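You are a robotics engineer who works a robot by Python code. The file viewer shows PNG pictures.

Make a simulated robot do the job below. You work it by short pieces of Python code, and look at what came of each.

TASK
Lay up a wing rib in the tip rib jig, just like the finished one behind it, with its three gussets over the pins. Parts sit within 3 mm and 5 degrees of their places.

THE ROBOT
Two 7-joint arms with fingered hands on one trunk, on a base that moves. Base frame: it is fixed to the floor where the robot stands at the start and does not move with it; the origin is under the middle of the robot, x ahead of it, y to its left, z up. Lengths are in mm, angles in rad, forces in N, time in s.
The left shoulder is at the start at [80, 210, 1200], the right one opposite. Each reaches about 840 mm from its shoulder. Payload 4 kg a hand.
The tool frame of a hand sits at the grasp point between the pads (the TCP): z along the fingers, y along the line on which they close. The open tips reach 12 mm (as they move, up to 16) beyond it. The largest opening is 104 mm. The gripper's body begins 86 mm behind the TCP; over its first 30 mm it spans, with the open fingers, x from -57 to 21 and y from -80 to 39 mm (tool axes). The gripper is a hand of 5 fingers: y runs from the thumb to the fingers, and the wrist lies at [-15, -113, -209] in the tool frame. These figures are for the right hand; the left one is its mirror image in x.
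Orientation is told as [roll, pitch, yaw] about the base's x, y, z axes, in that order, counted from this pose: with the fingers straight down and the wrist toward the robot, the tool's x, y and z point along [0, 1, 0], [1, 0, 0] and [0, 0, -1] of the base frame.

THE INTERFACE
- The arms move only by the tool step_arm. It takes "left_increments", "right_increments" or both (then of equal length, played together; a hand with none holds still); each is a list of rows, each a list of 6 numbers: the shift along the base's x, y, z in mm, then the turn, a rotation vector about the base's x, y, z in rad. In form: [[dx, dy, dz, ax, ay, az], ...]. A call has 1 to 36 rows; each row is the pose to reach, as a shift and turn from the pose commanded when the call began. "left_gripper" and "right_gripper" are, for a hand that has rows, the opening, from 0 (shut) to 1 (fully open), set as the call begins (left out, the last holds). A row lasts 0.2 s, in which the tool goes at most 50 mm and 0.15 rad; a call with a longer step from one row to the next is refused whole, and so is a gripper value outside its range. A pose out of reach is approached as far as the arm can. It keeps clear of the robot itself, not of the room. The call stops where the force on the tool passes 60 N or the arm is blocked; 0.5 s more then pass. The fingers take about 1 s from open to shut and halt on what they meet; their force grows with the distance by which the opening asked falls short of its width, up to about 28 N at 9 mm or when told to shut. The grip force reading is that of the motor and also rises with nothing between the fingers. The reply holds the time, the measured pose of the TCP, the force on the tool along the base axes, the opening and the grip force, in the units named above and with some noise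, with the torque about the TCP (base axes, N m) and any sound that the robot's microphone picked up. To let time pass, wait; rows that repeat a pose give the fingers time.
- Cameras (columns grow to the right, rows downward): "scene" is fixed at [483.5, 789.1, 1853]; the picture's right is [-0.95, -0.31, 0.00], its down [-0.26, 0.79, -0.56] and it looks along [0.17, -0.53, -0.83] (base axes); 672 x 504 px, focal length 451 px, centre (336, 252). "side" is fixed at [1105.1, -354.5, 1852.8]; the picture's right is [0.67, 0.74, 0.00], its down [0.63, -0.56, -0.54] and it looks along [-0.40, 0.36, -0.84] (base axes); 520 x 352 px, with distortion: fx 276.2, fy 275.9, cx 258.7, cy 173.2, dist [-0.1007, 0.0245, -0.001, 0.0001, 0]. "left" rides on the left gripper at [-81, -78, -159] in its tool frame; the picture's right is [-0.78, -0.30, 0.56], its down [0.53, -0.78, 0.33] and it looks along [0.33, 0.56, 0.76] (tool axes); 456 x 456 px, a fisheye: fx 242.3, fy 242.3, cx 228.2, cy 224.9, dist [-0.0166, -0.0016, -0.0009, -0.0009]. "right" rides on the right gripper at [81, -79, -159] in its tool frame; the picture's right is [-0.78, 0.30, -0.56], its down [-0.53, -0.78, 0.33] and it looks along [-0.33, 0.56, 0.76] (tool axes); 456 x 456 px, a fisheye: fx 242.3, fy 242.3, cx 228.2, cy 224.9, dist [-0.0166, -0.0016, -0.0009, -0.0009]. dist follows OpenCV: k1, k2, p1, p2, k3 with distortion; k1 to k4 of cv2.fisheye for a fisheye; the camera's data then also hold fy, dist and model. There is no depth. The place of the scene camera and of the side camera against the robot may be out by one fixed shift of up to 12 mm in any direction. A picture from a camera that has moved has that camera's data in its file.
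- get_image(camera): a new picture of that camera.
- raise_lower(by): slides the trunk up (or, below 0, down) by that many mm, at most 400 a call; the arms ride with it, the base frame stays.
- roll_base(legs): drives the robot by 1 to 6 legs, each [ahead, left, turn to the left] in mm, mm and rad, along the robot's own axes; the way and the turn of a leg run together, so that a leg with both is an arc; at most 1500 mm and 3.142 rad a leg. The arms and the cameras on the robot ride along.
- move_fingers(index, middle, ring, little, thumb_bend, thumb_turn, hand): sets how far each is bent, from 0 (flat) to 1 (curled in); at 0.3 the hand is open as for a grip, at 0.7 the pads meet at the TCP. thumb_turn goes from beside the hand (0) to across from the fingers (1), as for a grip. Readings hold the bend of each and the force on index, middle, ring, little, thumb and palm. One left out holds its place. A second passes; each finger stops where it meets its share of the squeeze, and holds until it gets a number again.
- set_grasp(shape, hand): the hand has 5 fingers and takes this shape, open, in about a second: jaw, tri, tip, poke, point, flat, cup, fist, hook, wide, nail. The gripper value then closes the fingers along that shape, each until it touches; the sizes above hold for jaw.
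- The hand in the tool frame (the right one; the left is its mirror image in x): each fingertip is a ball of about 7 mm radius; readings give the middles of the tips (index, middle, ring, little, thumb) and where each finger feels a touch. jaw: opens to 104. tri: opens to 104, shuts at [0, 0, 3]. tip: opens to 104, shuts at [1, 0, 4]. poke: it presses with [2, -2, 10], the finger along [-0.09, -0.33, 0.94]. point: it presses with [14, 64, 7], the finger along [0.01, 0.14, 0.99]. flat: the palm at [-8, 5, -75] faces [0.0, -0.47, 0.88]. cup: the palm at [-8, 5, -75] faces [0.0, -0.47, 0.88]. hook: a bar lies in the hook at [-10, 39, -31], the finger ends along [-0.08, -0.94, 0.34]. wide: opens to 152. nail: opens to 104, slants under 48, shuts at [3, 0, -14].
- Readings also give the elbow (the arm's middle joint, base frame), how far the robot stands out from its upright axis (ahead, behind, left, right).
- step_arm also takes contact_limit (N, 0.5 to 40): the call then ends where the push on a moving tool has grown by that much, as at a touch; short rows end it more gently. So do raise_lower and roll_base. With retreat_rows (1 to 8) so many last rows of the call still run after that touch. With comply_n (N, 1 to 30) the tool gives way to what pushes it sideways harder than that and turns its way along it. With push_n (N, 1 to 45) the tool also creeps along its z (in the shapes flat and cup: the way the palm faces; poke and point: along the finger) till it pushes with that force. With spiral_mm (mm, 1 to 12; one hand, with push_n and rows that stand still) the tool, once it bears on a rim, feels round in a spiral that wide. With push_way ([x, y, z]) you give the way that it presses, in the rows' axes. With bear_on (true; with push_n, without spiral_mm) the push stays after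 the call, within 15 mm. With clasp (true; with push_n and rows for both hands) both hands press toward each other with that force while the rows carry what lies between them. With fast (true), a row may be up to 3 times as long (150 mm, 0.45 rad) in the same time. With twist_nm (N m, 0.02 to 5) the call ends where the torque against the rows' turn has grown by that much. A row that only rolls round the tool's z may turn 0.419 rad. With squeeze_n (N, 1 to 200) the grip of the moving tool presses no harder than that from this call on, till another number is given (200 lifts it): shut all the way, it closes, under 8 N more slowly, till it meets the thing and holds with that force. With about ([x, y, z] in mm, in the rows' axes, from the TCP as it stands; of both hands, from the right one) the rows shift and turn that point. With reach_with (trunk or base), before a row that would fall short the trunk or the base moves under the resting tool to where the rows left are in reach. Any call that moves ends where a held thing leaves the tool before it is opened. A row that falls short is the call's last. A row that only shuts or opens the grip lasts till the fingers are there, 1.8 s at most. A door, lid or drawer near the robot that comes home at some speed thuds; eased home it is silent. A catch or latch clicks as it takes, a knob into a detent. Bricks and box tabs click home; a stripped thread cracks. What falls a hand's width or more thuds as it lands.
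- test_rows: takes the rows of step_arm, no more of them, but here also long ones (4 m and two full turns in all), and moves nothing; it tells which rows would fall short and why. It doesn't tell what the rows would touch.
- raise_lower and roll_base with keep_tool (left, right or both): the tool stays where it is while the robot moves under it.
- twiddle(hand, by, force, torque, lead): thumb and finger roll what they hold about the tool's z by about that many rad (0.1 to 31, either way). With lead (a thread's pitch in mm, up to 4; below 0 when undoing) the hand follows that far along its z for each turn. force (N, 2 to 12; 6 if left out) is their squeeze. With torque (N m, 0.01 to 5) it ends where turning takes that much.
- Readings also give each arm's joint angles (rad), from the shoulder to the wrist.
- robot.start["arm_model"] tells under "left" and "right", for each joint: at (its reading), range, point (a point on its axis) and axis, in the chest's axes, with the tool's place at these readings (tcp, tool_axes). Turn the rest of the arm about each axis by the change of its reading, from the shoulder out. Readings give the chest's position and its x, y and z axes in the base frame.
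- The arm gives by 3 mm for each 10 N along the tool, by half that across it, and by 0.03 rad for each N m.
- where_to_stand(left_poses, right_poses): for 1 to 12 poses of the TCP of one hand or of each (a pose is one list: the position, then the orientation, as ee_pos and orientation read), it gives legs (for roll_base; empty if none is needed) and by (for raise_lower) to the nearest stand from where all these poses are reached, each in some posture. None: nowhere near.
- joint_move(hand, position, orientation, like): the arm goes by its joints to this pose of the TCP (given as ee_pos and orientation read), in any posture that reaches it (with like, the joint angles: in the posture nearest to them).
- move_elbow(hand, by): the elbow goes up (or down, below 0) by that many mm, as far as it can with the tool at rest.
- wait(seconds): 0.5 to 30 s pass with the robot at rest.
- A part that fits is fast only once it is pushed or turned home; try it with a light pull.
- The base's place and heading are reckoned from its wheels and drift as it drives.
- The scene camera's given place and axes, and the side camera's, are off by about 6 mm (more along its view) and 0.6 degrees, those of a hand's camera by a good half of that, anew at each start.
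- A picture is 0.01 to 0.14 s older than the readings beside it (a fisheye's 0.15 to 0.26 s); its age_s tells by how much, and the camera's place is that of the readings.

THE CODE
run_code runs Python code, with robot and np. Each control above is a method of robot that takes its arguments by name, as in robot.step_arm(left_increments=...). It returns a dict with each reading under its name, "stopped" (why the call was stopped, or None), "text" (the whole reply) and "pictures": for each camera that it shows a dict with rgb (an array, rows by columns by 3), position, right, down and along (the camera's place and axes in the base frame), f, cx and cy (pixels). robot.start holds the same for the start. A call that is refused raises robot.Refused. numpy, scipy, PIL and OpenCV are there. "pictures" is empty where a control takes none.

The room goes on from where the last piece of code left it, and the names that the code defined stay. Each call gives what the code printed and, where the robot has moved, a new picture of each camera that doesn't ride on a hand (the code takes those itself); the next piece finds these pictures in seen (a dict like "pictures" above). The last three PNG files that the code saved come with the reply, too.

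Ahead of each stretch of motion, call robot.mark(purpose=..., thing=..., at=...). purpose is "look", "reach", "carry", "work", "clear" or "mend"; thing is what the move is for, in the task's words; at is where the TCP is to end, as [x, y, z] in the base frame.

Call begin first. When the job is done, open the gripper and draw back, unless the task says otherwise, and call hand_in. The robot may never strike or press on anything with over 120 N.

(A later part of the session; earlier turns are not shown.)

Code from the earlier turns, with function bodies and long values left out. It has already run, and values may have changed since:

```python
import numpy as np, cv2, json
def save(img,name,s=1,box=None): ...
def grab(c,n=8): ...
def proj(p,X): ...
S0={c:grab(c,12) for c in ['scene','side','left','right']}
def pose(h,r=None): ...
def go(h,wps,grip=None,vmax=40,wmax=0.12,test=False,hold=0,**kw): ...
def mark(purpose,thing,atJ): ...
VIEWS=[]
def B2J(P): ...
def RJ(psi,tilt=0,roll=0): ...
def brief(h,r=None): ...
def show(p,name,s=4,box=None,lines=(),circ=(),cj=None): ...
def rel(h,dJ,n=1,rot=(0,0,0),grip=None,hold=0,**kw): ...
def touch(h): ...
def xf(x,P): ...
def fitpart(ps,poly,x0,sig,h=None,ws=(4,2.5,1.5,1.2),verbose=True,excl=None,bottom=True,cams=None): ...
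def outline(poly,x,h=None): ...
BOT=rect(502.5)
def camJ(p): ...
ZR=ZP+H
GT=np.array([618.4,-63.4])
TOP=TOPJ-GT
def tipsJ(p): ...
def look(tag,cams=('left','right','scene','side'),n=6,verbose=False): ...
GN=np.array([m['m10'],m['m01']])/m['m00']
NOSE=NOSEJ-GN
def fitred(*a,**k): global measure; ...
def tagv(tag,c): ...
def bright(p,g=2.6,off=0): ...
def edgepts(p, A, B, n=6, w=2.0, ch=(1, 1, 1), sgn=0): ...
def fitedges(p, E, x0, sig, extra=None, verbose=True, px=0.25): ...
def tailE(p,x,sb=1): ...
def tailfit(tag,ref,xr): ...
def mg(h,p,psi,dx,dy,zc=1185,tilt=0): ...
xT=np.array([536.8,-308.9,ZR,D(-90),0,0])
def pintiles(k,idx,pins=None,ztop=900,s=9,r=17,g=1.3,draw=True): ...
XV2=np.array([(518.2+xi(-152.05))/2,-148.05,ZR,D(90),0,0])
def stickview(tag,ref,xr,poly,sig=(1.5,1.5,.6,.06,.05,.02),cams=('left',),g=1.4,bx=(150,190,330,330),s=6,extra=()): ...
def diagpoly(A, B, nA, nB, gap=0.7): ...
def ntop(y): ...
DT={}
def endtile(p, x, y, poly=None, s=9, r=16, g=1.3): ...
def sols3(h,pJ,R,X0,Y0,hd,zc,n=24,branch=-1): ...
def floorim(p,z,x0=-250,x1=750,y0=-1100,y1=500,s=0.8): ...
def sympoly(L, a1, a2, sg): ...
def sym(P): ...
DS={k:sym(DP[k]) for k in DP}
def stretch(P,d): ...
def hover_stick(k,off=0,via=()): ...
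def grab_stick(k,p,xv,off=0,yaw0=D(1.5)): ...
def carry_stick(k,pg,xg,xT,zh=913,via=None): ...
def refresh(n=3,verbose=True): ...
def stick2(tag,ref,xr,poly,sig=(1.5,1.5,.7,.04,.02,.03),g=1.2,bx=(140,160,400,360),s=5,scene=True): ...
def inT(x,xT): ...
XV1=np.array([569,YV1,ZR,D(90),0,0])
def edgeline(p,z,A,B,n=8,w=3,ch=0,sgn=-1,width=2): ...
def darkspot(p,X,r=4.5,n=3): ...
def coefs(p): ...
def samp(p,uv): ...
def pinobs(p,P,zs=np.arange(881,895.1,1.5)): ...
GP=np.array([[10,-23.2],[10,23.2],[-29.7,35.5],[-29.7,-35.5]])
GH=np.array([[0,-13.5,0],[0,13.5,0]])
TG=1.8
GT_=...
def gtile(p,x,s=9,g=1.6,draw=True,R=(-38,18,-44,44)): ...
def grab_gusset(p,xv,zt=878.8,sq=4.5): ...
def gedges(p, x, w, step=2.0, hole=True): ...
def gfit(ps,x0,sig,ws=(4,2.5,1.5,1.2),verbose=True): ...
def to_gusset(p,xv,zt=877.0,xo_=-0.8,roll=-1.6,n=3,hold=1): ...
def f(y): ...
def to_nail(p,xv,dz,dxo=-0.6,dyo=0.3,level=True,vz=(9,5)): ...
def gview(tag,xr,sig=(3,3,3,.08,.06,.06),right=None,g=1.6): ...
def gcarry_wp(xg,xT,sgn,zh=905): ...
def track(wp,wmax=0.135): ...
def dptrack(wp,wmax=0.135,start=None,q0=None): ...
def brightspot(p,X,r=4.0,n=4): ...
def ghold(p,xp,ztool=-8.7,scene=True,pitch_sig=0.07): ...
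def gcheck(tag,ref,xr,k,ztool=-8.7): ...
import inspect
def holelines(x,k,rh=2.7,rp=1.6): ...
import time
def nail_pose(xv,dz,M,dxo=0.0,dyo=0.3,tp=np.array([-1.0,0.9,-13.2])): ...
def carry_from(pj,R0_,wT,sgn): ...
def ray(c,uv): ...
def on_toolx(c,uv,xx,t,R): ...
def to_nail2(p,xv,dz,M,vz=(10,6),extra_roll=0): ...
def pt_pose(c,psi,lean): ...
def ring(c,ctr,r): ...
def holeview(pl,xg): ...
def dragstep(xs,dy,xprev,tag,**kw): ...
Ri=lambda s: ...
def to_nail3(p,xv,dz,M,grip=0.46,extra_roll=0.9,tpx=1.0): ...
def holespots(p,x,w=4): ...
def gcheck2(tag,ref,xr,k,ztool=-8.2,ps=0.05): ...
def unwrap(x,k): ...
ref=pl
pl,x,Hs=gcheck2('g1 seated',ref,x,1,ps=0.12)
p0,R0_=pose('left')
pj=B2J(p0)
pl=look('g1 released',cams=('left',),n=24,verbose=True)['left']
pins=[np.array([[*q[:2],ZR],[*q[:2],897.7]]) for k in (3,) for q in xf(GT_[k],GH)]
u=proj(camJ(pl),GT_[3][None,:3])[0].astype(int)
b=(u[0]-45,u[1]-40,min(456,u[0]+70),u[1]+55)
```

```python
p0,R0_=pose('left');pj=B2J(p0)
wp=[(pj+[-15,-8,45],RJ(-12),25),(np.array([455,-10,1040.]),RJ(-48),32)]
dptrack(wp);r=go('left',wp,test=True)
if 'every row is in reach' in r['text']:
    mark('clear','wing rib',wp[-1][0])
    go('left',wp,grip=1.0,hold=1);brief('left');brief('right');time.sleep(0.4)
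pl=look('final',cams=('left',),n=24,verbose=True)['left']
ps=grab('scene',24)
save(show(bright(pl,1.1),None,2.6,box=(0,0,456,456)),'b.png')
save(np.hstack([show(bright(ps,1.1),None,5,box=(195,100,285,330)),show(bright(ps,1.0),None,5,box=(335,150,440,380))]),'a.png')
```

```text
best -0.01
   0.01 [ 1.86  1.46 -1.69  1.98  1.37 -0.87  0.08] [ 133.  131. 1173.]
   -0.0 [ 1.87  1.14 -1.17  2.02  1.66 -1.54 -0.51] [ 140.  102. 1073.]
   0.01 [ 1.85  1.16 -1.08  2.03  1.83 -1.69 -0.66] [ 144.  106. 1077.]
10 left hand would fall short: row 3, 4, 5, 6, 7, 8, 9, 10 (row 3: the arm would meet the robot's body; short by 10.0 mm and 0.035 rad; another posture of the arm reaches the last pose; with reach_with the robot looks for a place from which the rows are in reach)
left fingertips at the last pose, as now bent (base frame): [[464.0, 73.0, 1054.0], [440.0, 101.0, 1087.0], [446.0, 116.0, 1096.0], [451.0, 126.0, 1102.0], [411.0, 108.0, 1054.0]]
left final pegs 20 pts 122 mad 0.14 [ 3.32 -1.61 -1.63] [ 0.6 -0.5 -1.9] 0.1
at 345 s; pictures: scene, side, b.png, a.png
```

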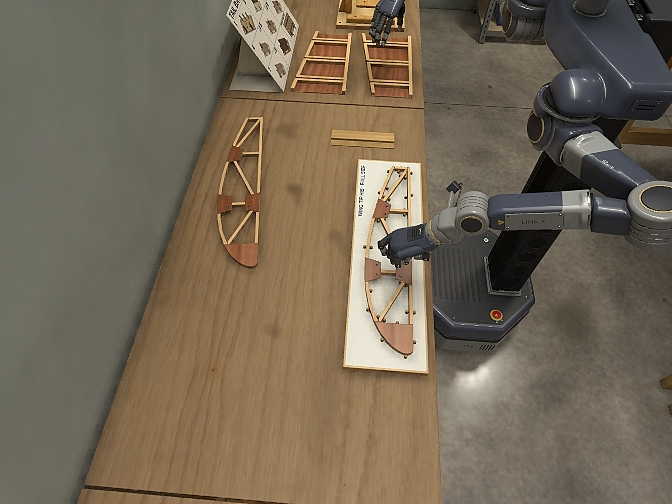

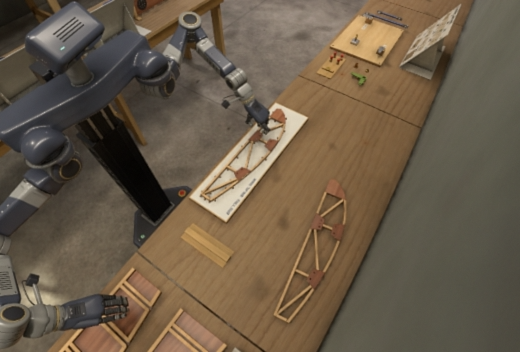

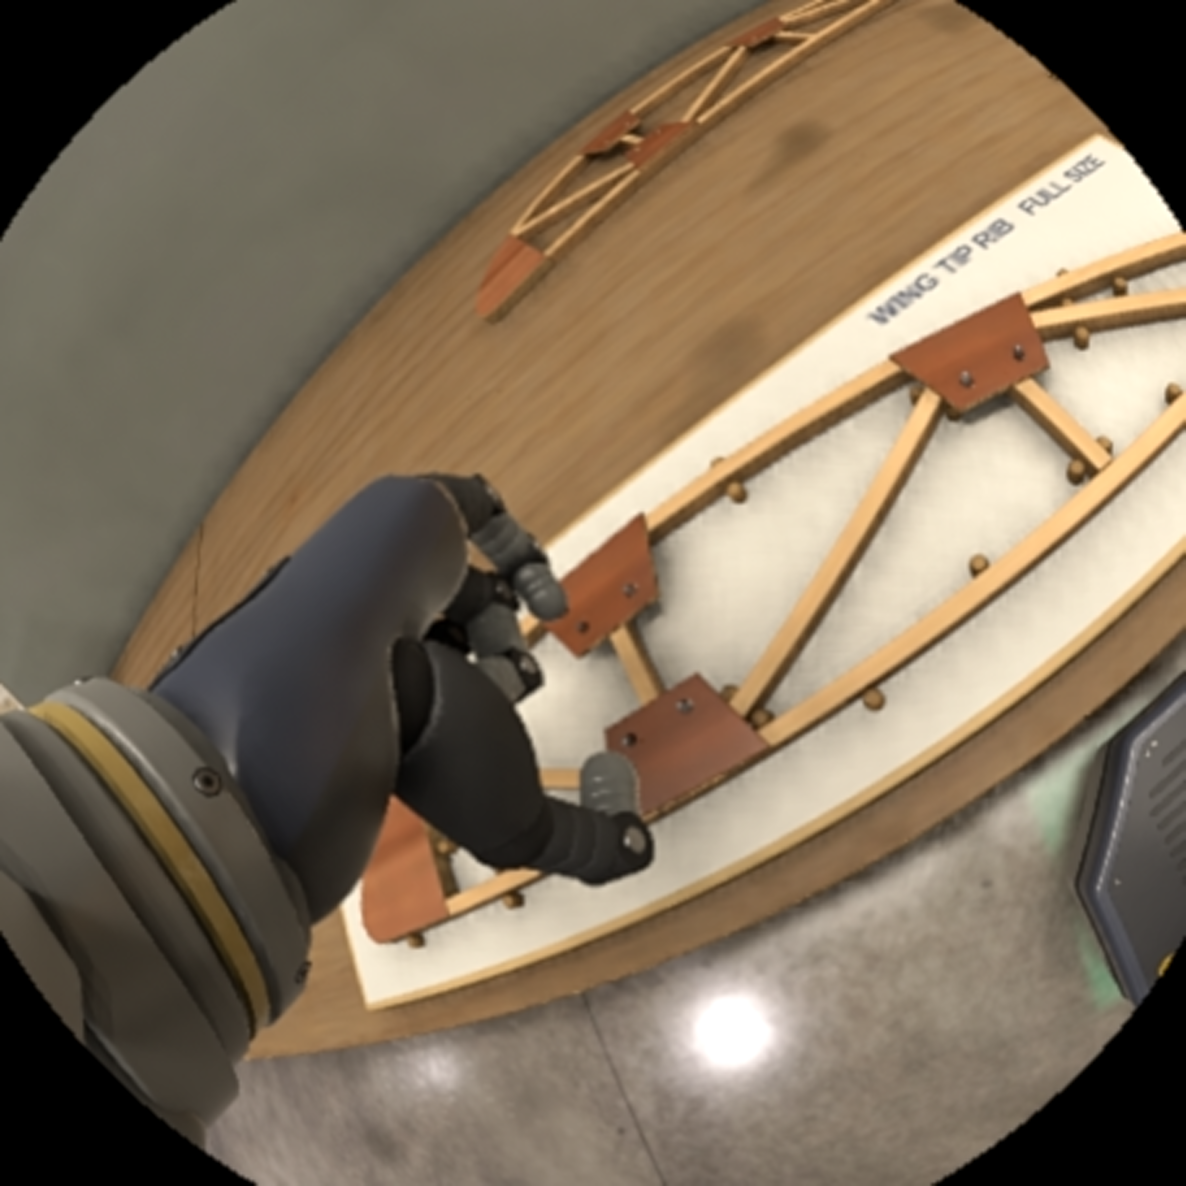

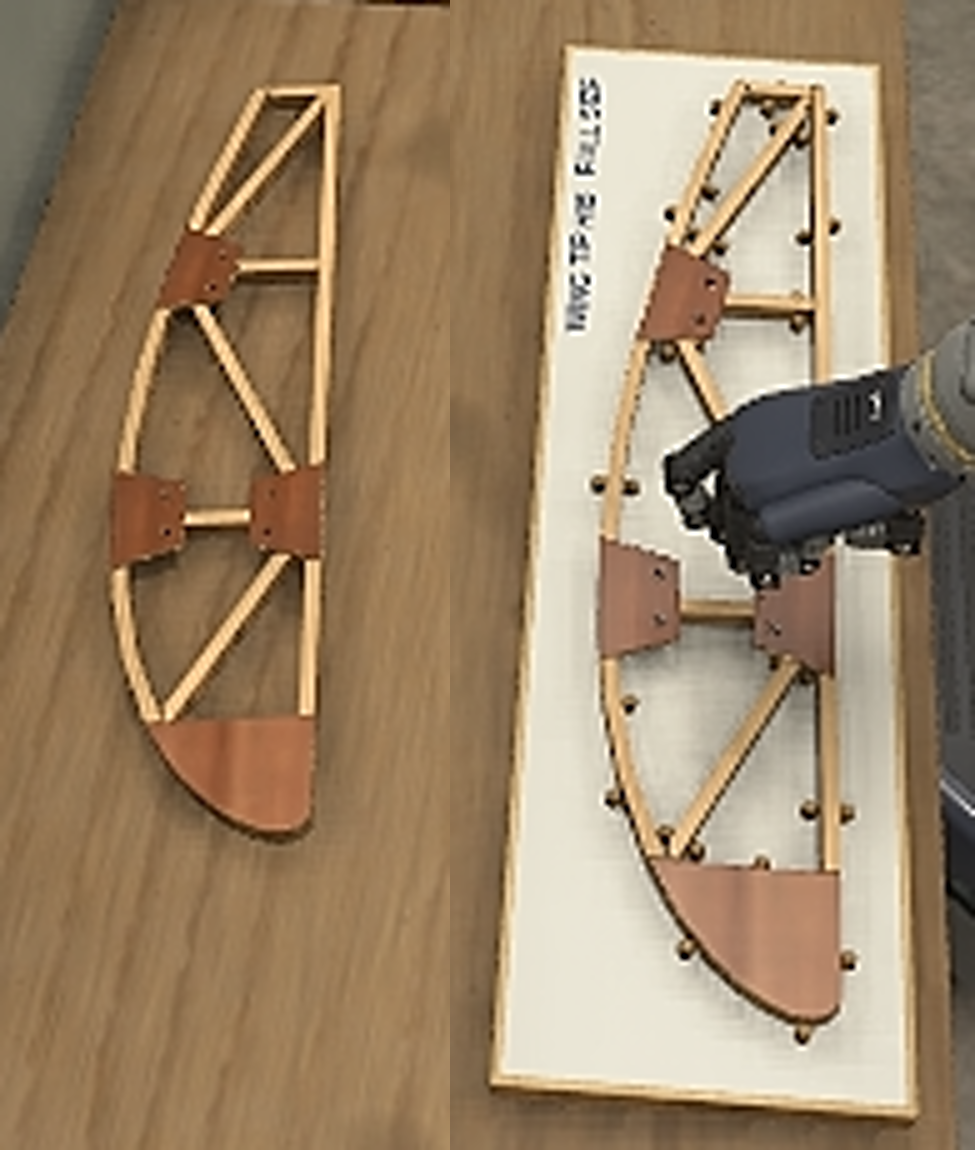

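```python
done=False
for end,psi in (([490,-170,1040.],-50),([510,-170,1035.],-50),([540,-170,1030.],-45)):
    wp=[(pj+[-2,-45,35],RJ(-12),30),(np.array(end),RJ(psi),38)]
    dptrack(wp);r=go('left',wp,test=True)
    if 'every row is in reach' in r['text']:
        mark('clear','wing rib',wp[-1][0])
        go('left',wp,grip=1.0,hold=1);brief('left');brief('right');time.sleep(0.4);done=True;break
if done:
    pl=look('final',cams=('left',),n=24,verbose=True)['left']
    ps=grab('scene',24)
    save(show(bright(pl,1.1),None,2.6,box=(0,0,456,456)),'b.png')
    save(np.hstack([show(bright(ps,1.1),None,5,box=(195,100,285,330)),show(bright(ps,1.0),None,5,box=(335,150,440,380))]),'a.png')
```

```text
best 0.14
   0.17 [ 1.67  1.99 -2.1   1.99  1.68 -0.31  0.16] [ 193.  117. 1336.]
   0.16 [ 1.7   1.99 -1.68  2.24  2.01 -0.6  -0.26] [ 182.  118. 1330.]
   0.18 [ 1.58  1.98 -1.51  2.29  2.09 -0.71 -0.28] [ 216.  126. 1323.]
10 every row is in reach
left fingertips at the last pose, as now bent (base frame): [[538.0, -73.0, 1054.0], [515.0, -45.0, 1087.0], [522.0, -30.0, 1096.0], [527.0, -21.0, 1102.0], [486.0, -37.0, 1054.0]]
left t 347.6 J [ 488.7 -171.1 1041.4] ori [  0.06   0.   -49.94] F [0.0, 0.7, 0.3] open 98.0 grip 0.1 stop None
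   q [1.566, 1.782, -1.422, 2.318, 1.908, -0.892, -0.141] elbowJ [ 221.  146. 1269.] chest [243.8, -319.5, 1205.0]
   tips [[1.0, 57.3, 2.1], [9.7, -3.9, -47.5], [24.9, -6.4, -56.4], [36.0, -8.2, -62.7], [-0.8, -60.3, 1.0]] ff [0.1, 0.0, 0.0, 0.0, 0.0, 0.0]
right t 347.6 J [ 582.6 -795.4 1010.8] ori [-0.17  0.23 58.75] F [0.2, 0.4, 0.3] open 103.9 grip 0.1 stop None
   q [1.491, 1.412, -1.314, 1.347, 1.951, -1.529, -1.161] elbowJ [ 244. -865. 1154.] chest [243.8, -319.5, 1205.0]
   tips [[6.0, 57.2, 2.7], [-11.4, 58.5, 3.8], [-28.4, 58.8, 0.2], [-43.6, 57.0, -19.0], [0.0, -59.1, 1.5]] ff [0.0, 0.0, 0.0, 0.1, 0.0, 0.0]
left final pegs 21 pts 142 mad 0.14 [0.72 0.2  0.19] [ 1.2  0.5 -1.3] 0.01
at 352 s; pictures: scene, side, b.png, a.png
```

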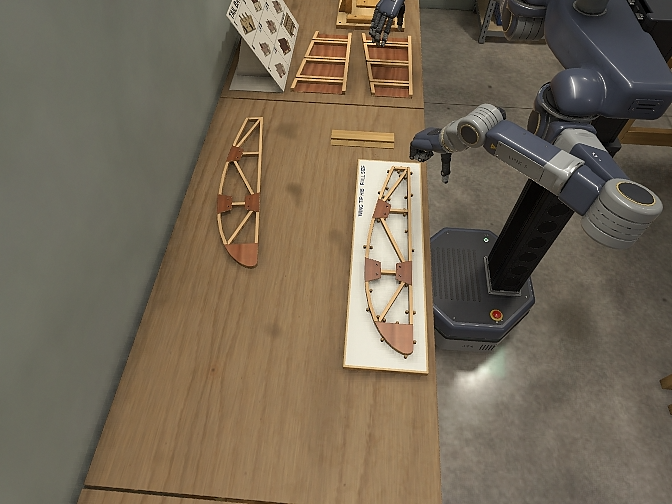

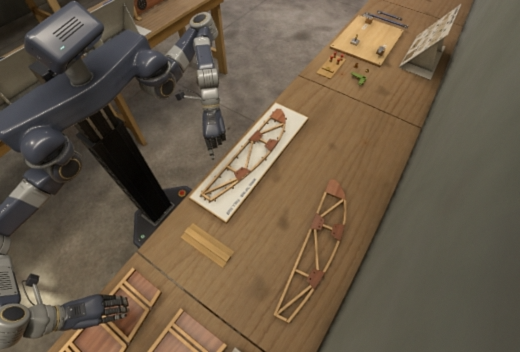

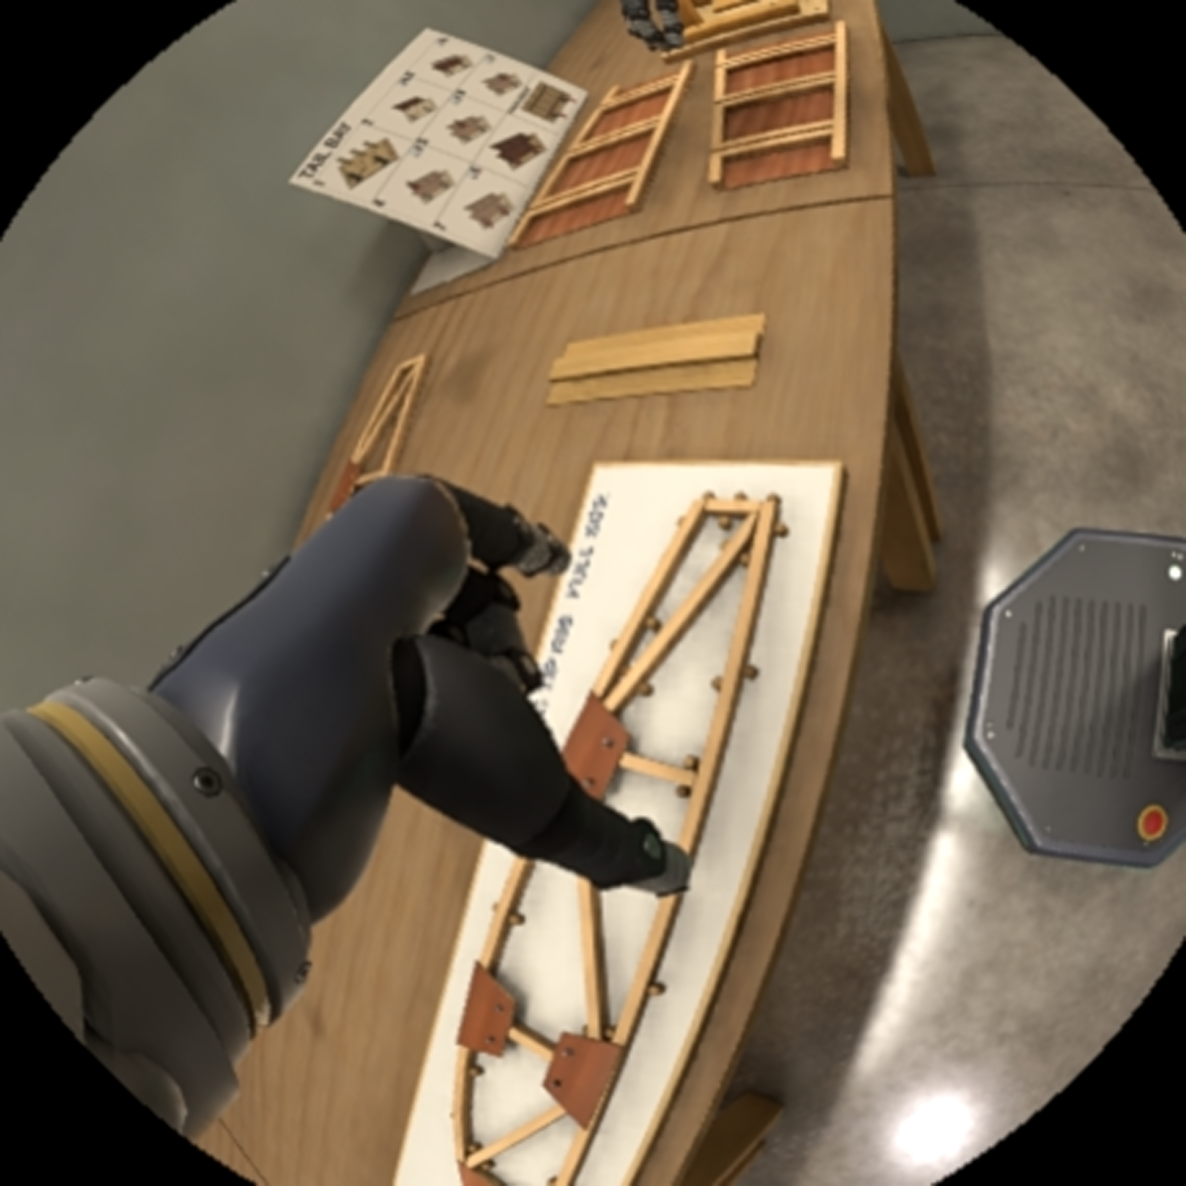

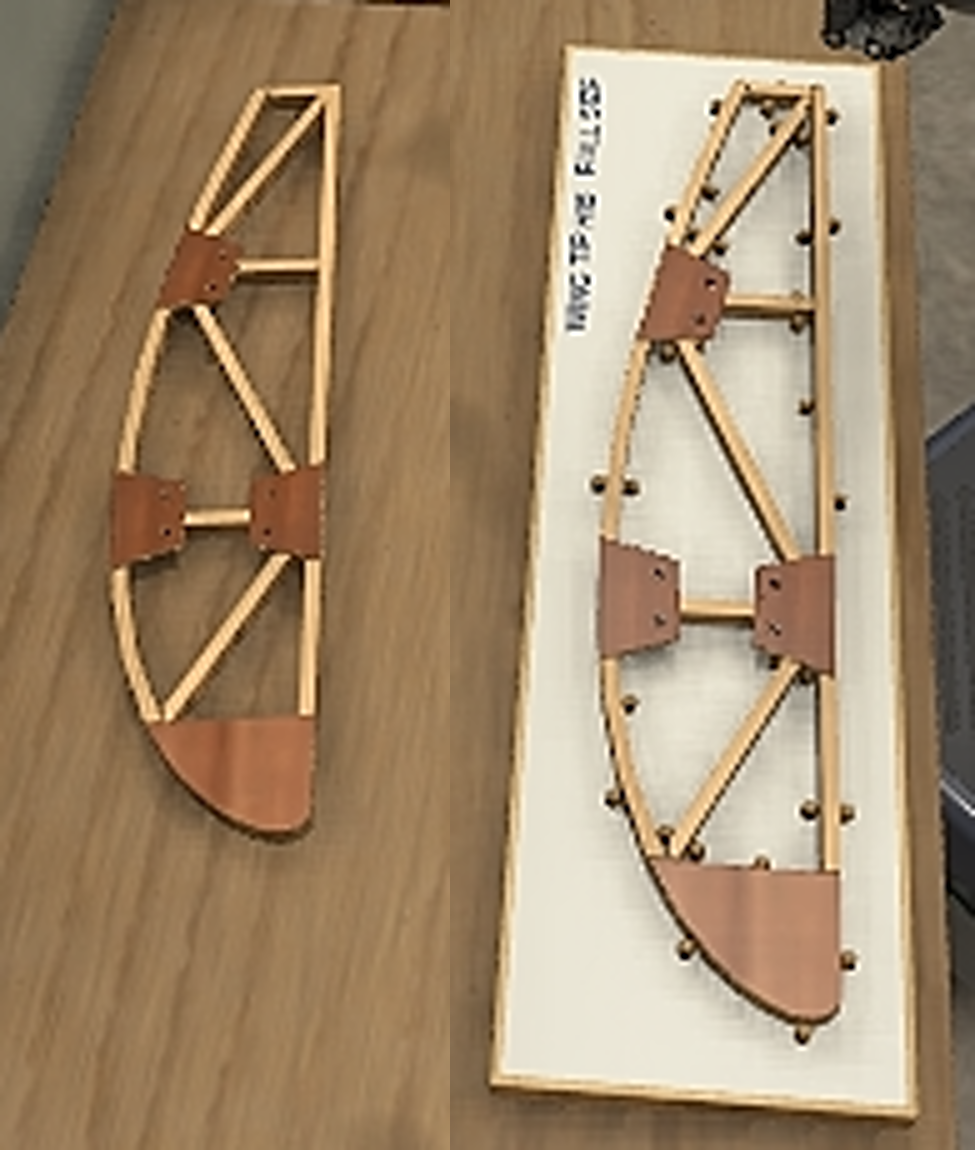

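```python
def rect(L,w=8): return np.array([[w/2,-L/2],[w/2,L/2],[-w/2,L/2],[-w/2,-L/2]])
def flat(P,z=ZR): P=np.vstack([P,P[:1]]);return np.c_[P,np.full(len(P),z)]
print('GT',GT if np.size(GT)<8 else np.shape(GT),np.round(BOT,1).tolist(),np.round(TOP[[0,40,41,81]],1).tolist(),np.round(NOSE.mean(0),1))
def absol(P,g): return P if P[:,0].mean()>300 else P+np.asarray(g)[:2]
L=[flat(absol(BOT,[0,0])),flat(absol(TOP,GT)),flat(absol(NOSE,GN))]+[outline(DS[k],DT[k])[0] for k in DT]+[outline(GP,GT_[k],TG)[0] for k in (1,2,3)]
for xs_,Ls in ((XV1,101.5),(XV2,81.5),(xT,37)): L.append(outline(rect(Ls),np.array(xs_))[0])
ps=look('final s',cams=('scene',),n=24,verbose=True)['scene']
save(np.hstack([show(bright(ps,1.0),None,9,box=(355,158,425,262),lines=L),show(bright(ps,1.0),None,9,box=(355,258,425,362),lines=L)]),'a.png')
save(np.hstack([show(bright(pl,1.1),None,7,box=(205,180,315,320),lines=L),show(bright(pl,1.1),None,7,box=(160,316,270,456),lines=L)]),'b.png')
a=S0['scene']['rgb'];b=ps['rgb'];dd=np.clip(np.abs(a.astype(int)-b).max(2)*3,0,255).astype(np.uint8)
sd=grab('side',12);a2=S0['side']['rgb'];d2=np.clip(np.abs(a2.astype(int)-sd['rgb']).max(2)*3,0,255).astype(np.uint8)
top=np.hstack([a,np.dstack([dd]*3)]);bot=np.zeros((352,1344,3),np.uint8);bot[:,:1040]=np.hstack([a2,np.dstack([d2]*3)])
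save(np.vstack([top,bot]),'c.png')
```

```text
GT [618.4 -63.4] [[4.0, -251.2], [4.0, 251.2], [-4.0, 251.2], [-4.0, -251.2]] [[-54.6, -249.2], [-19.7, 253.4], [-28.5, 253.4], [-63.0, -249.2]] [11.7 16.2]
at 358 s; pictures: a.png, b.png, c.png
```

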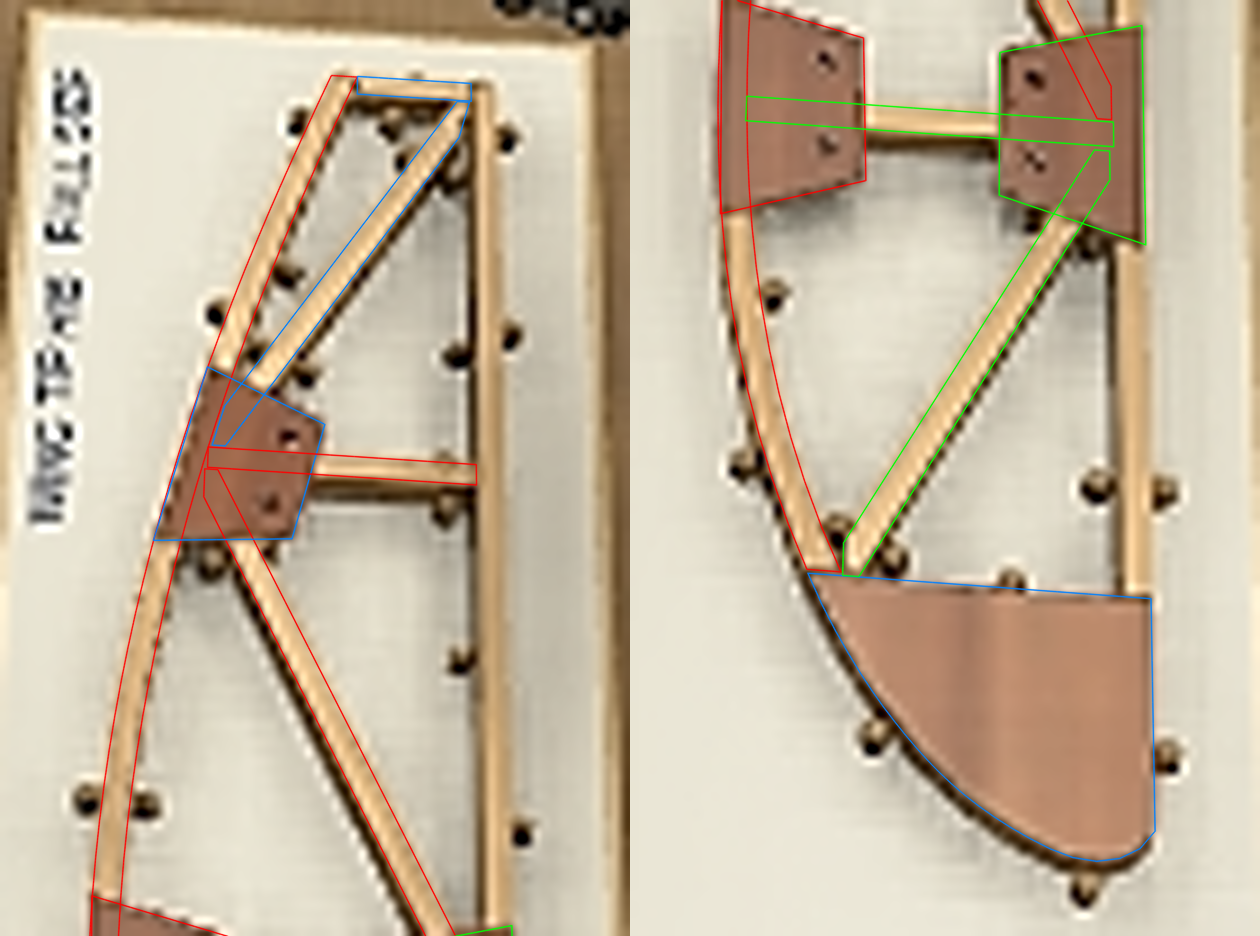

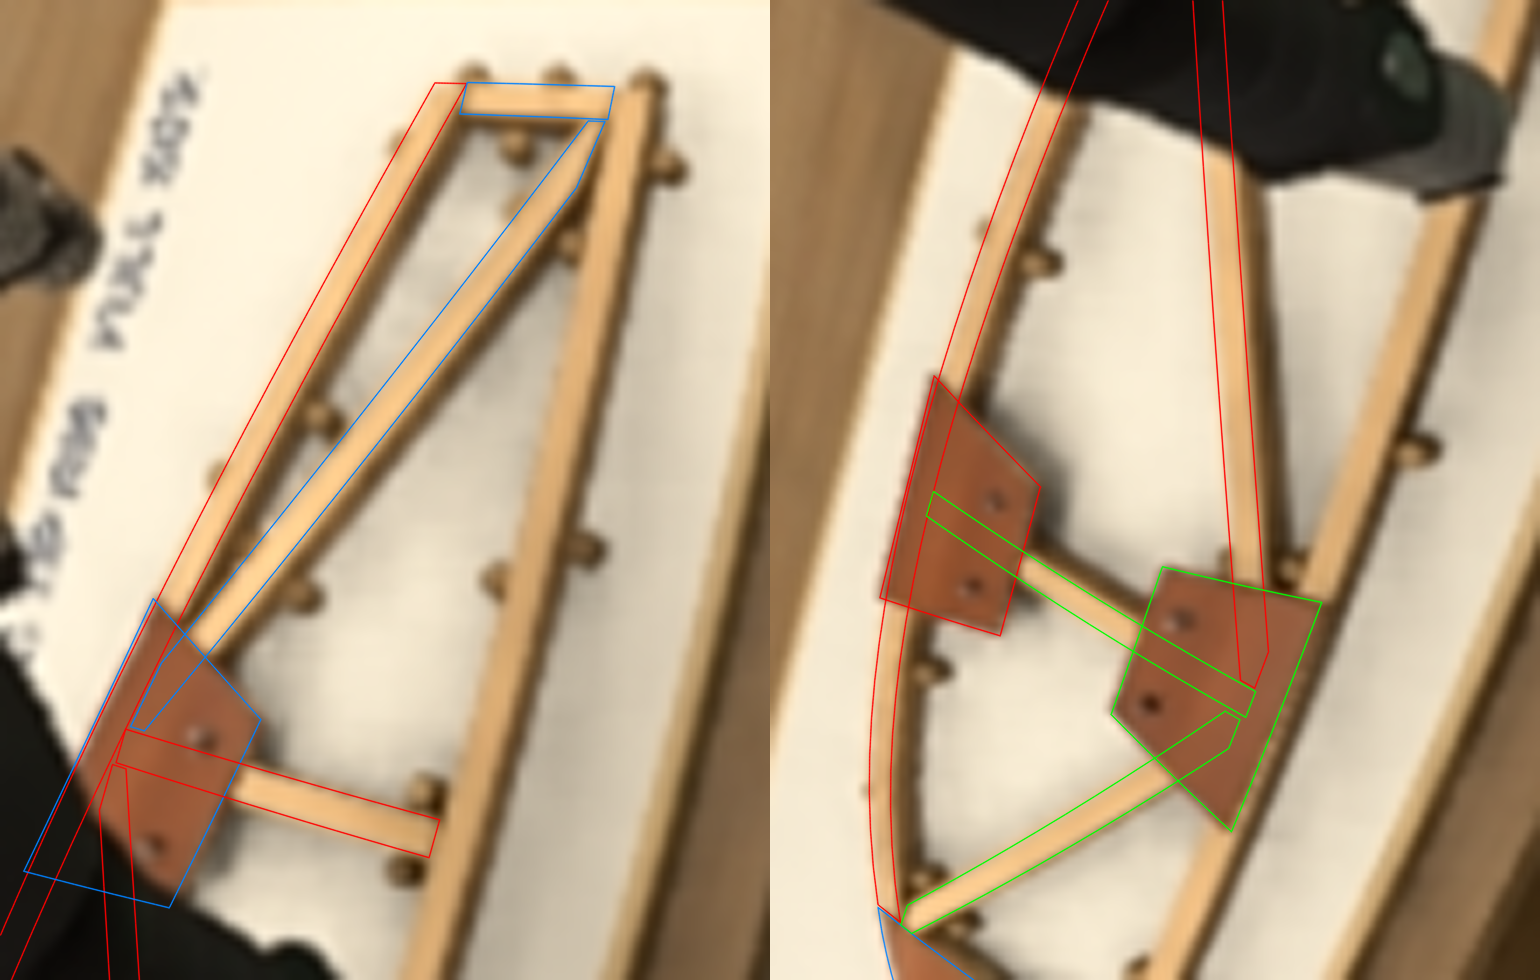

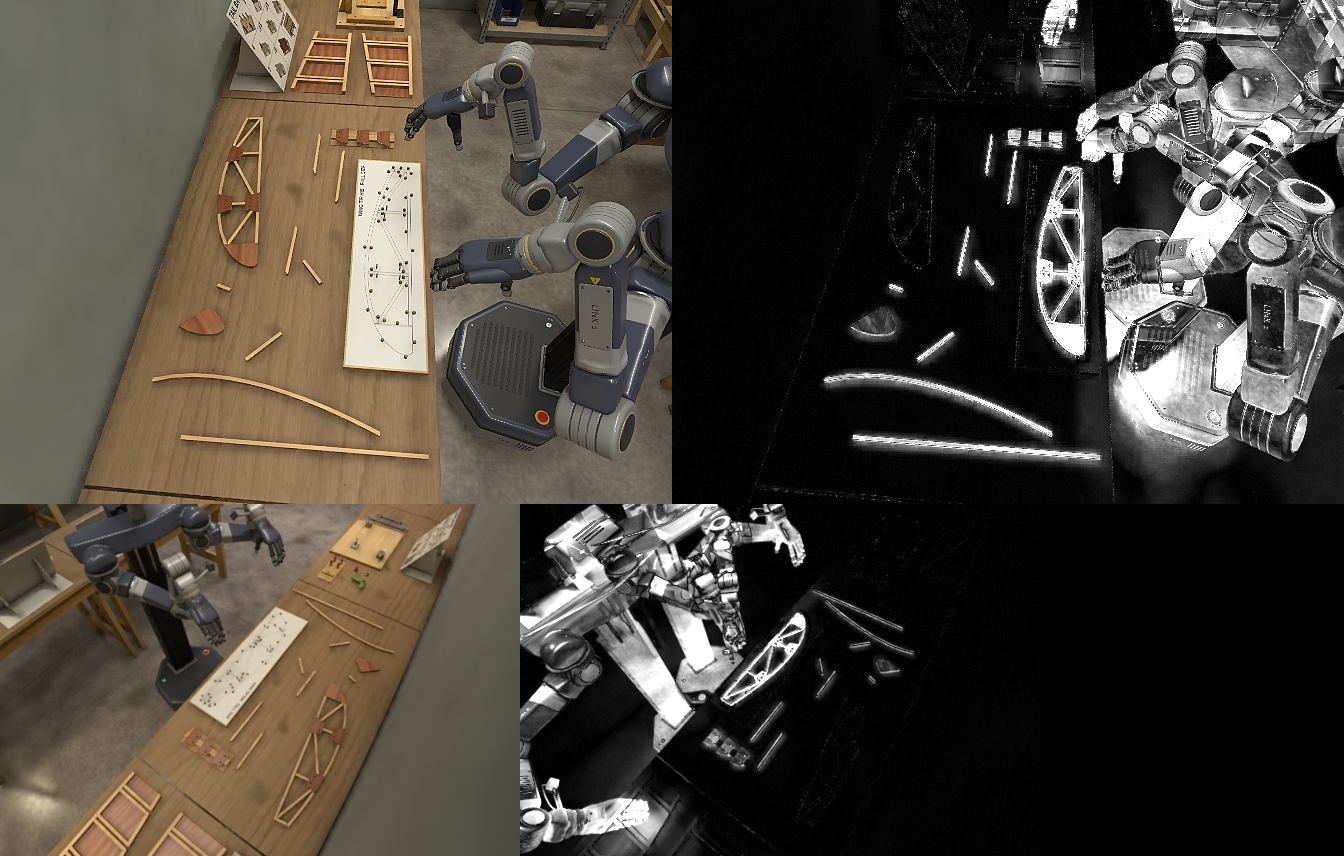

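Request:
hand_in()

```text
Handed in.
```

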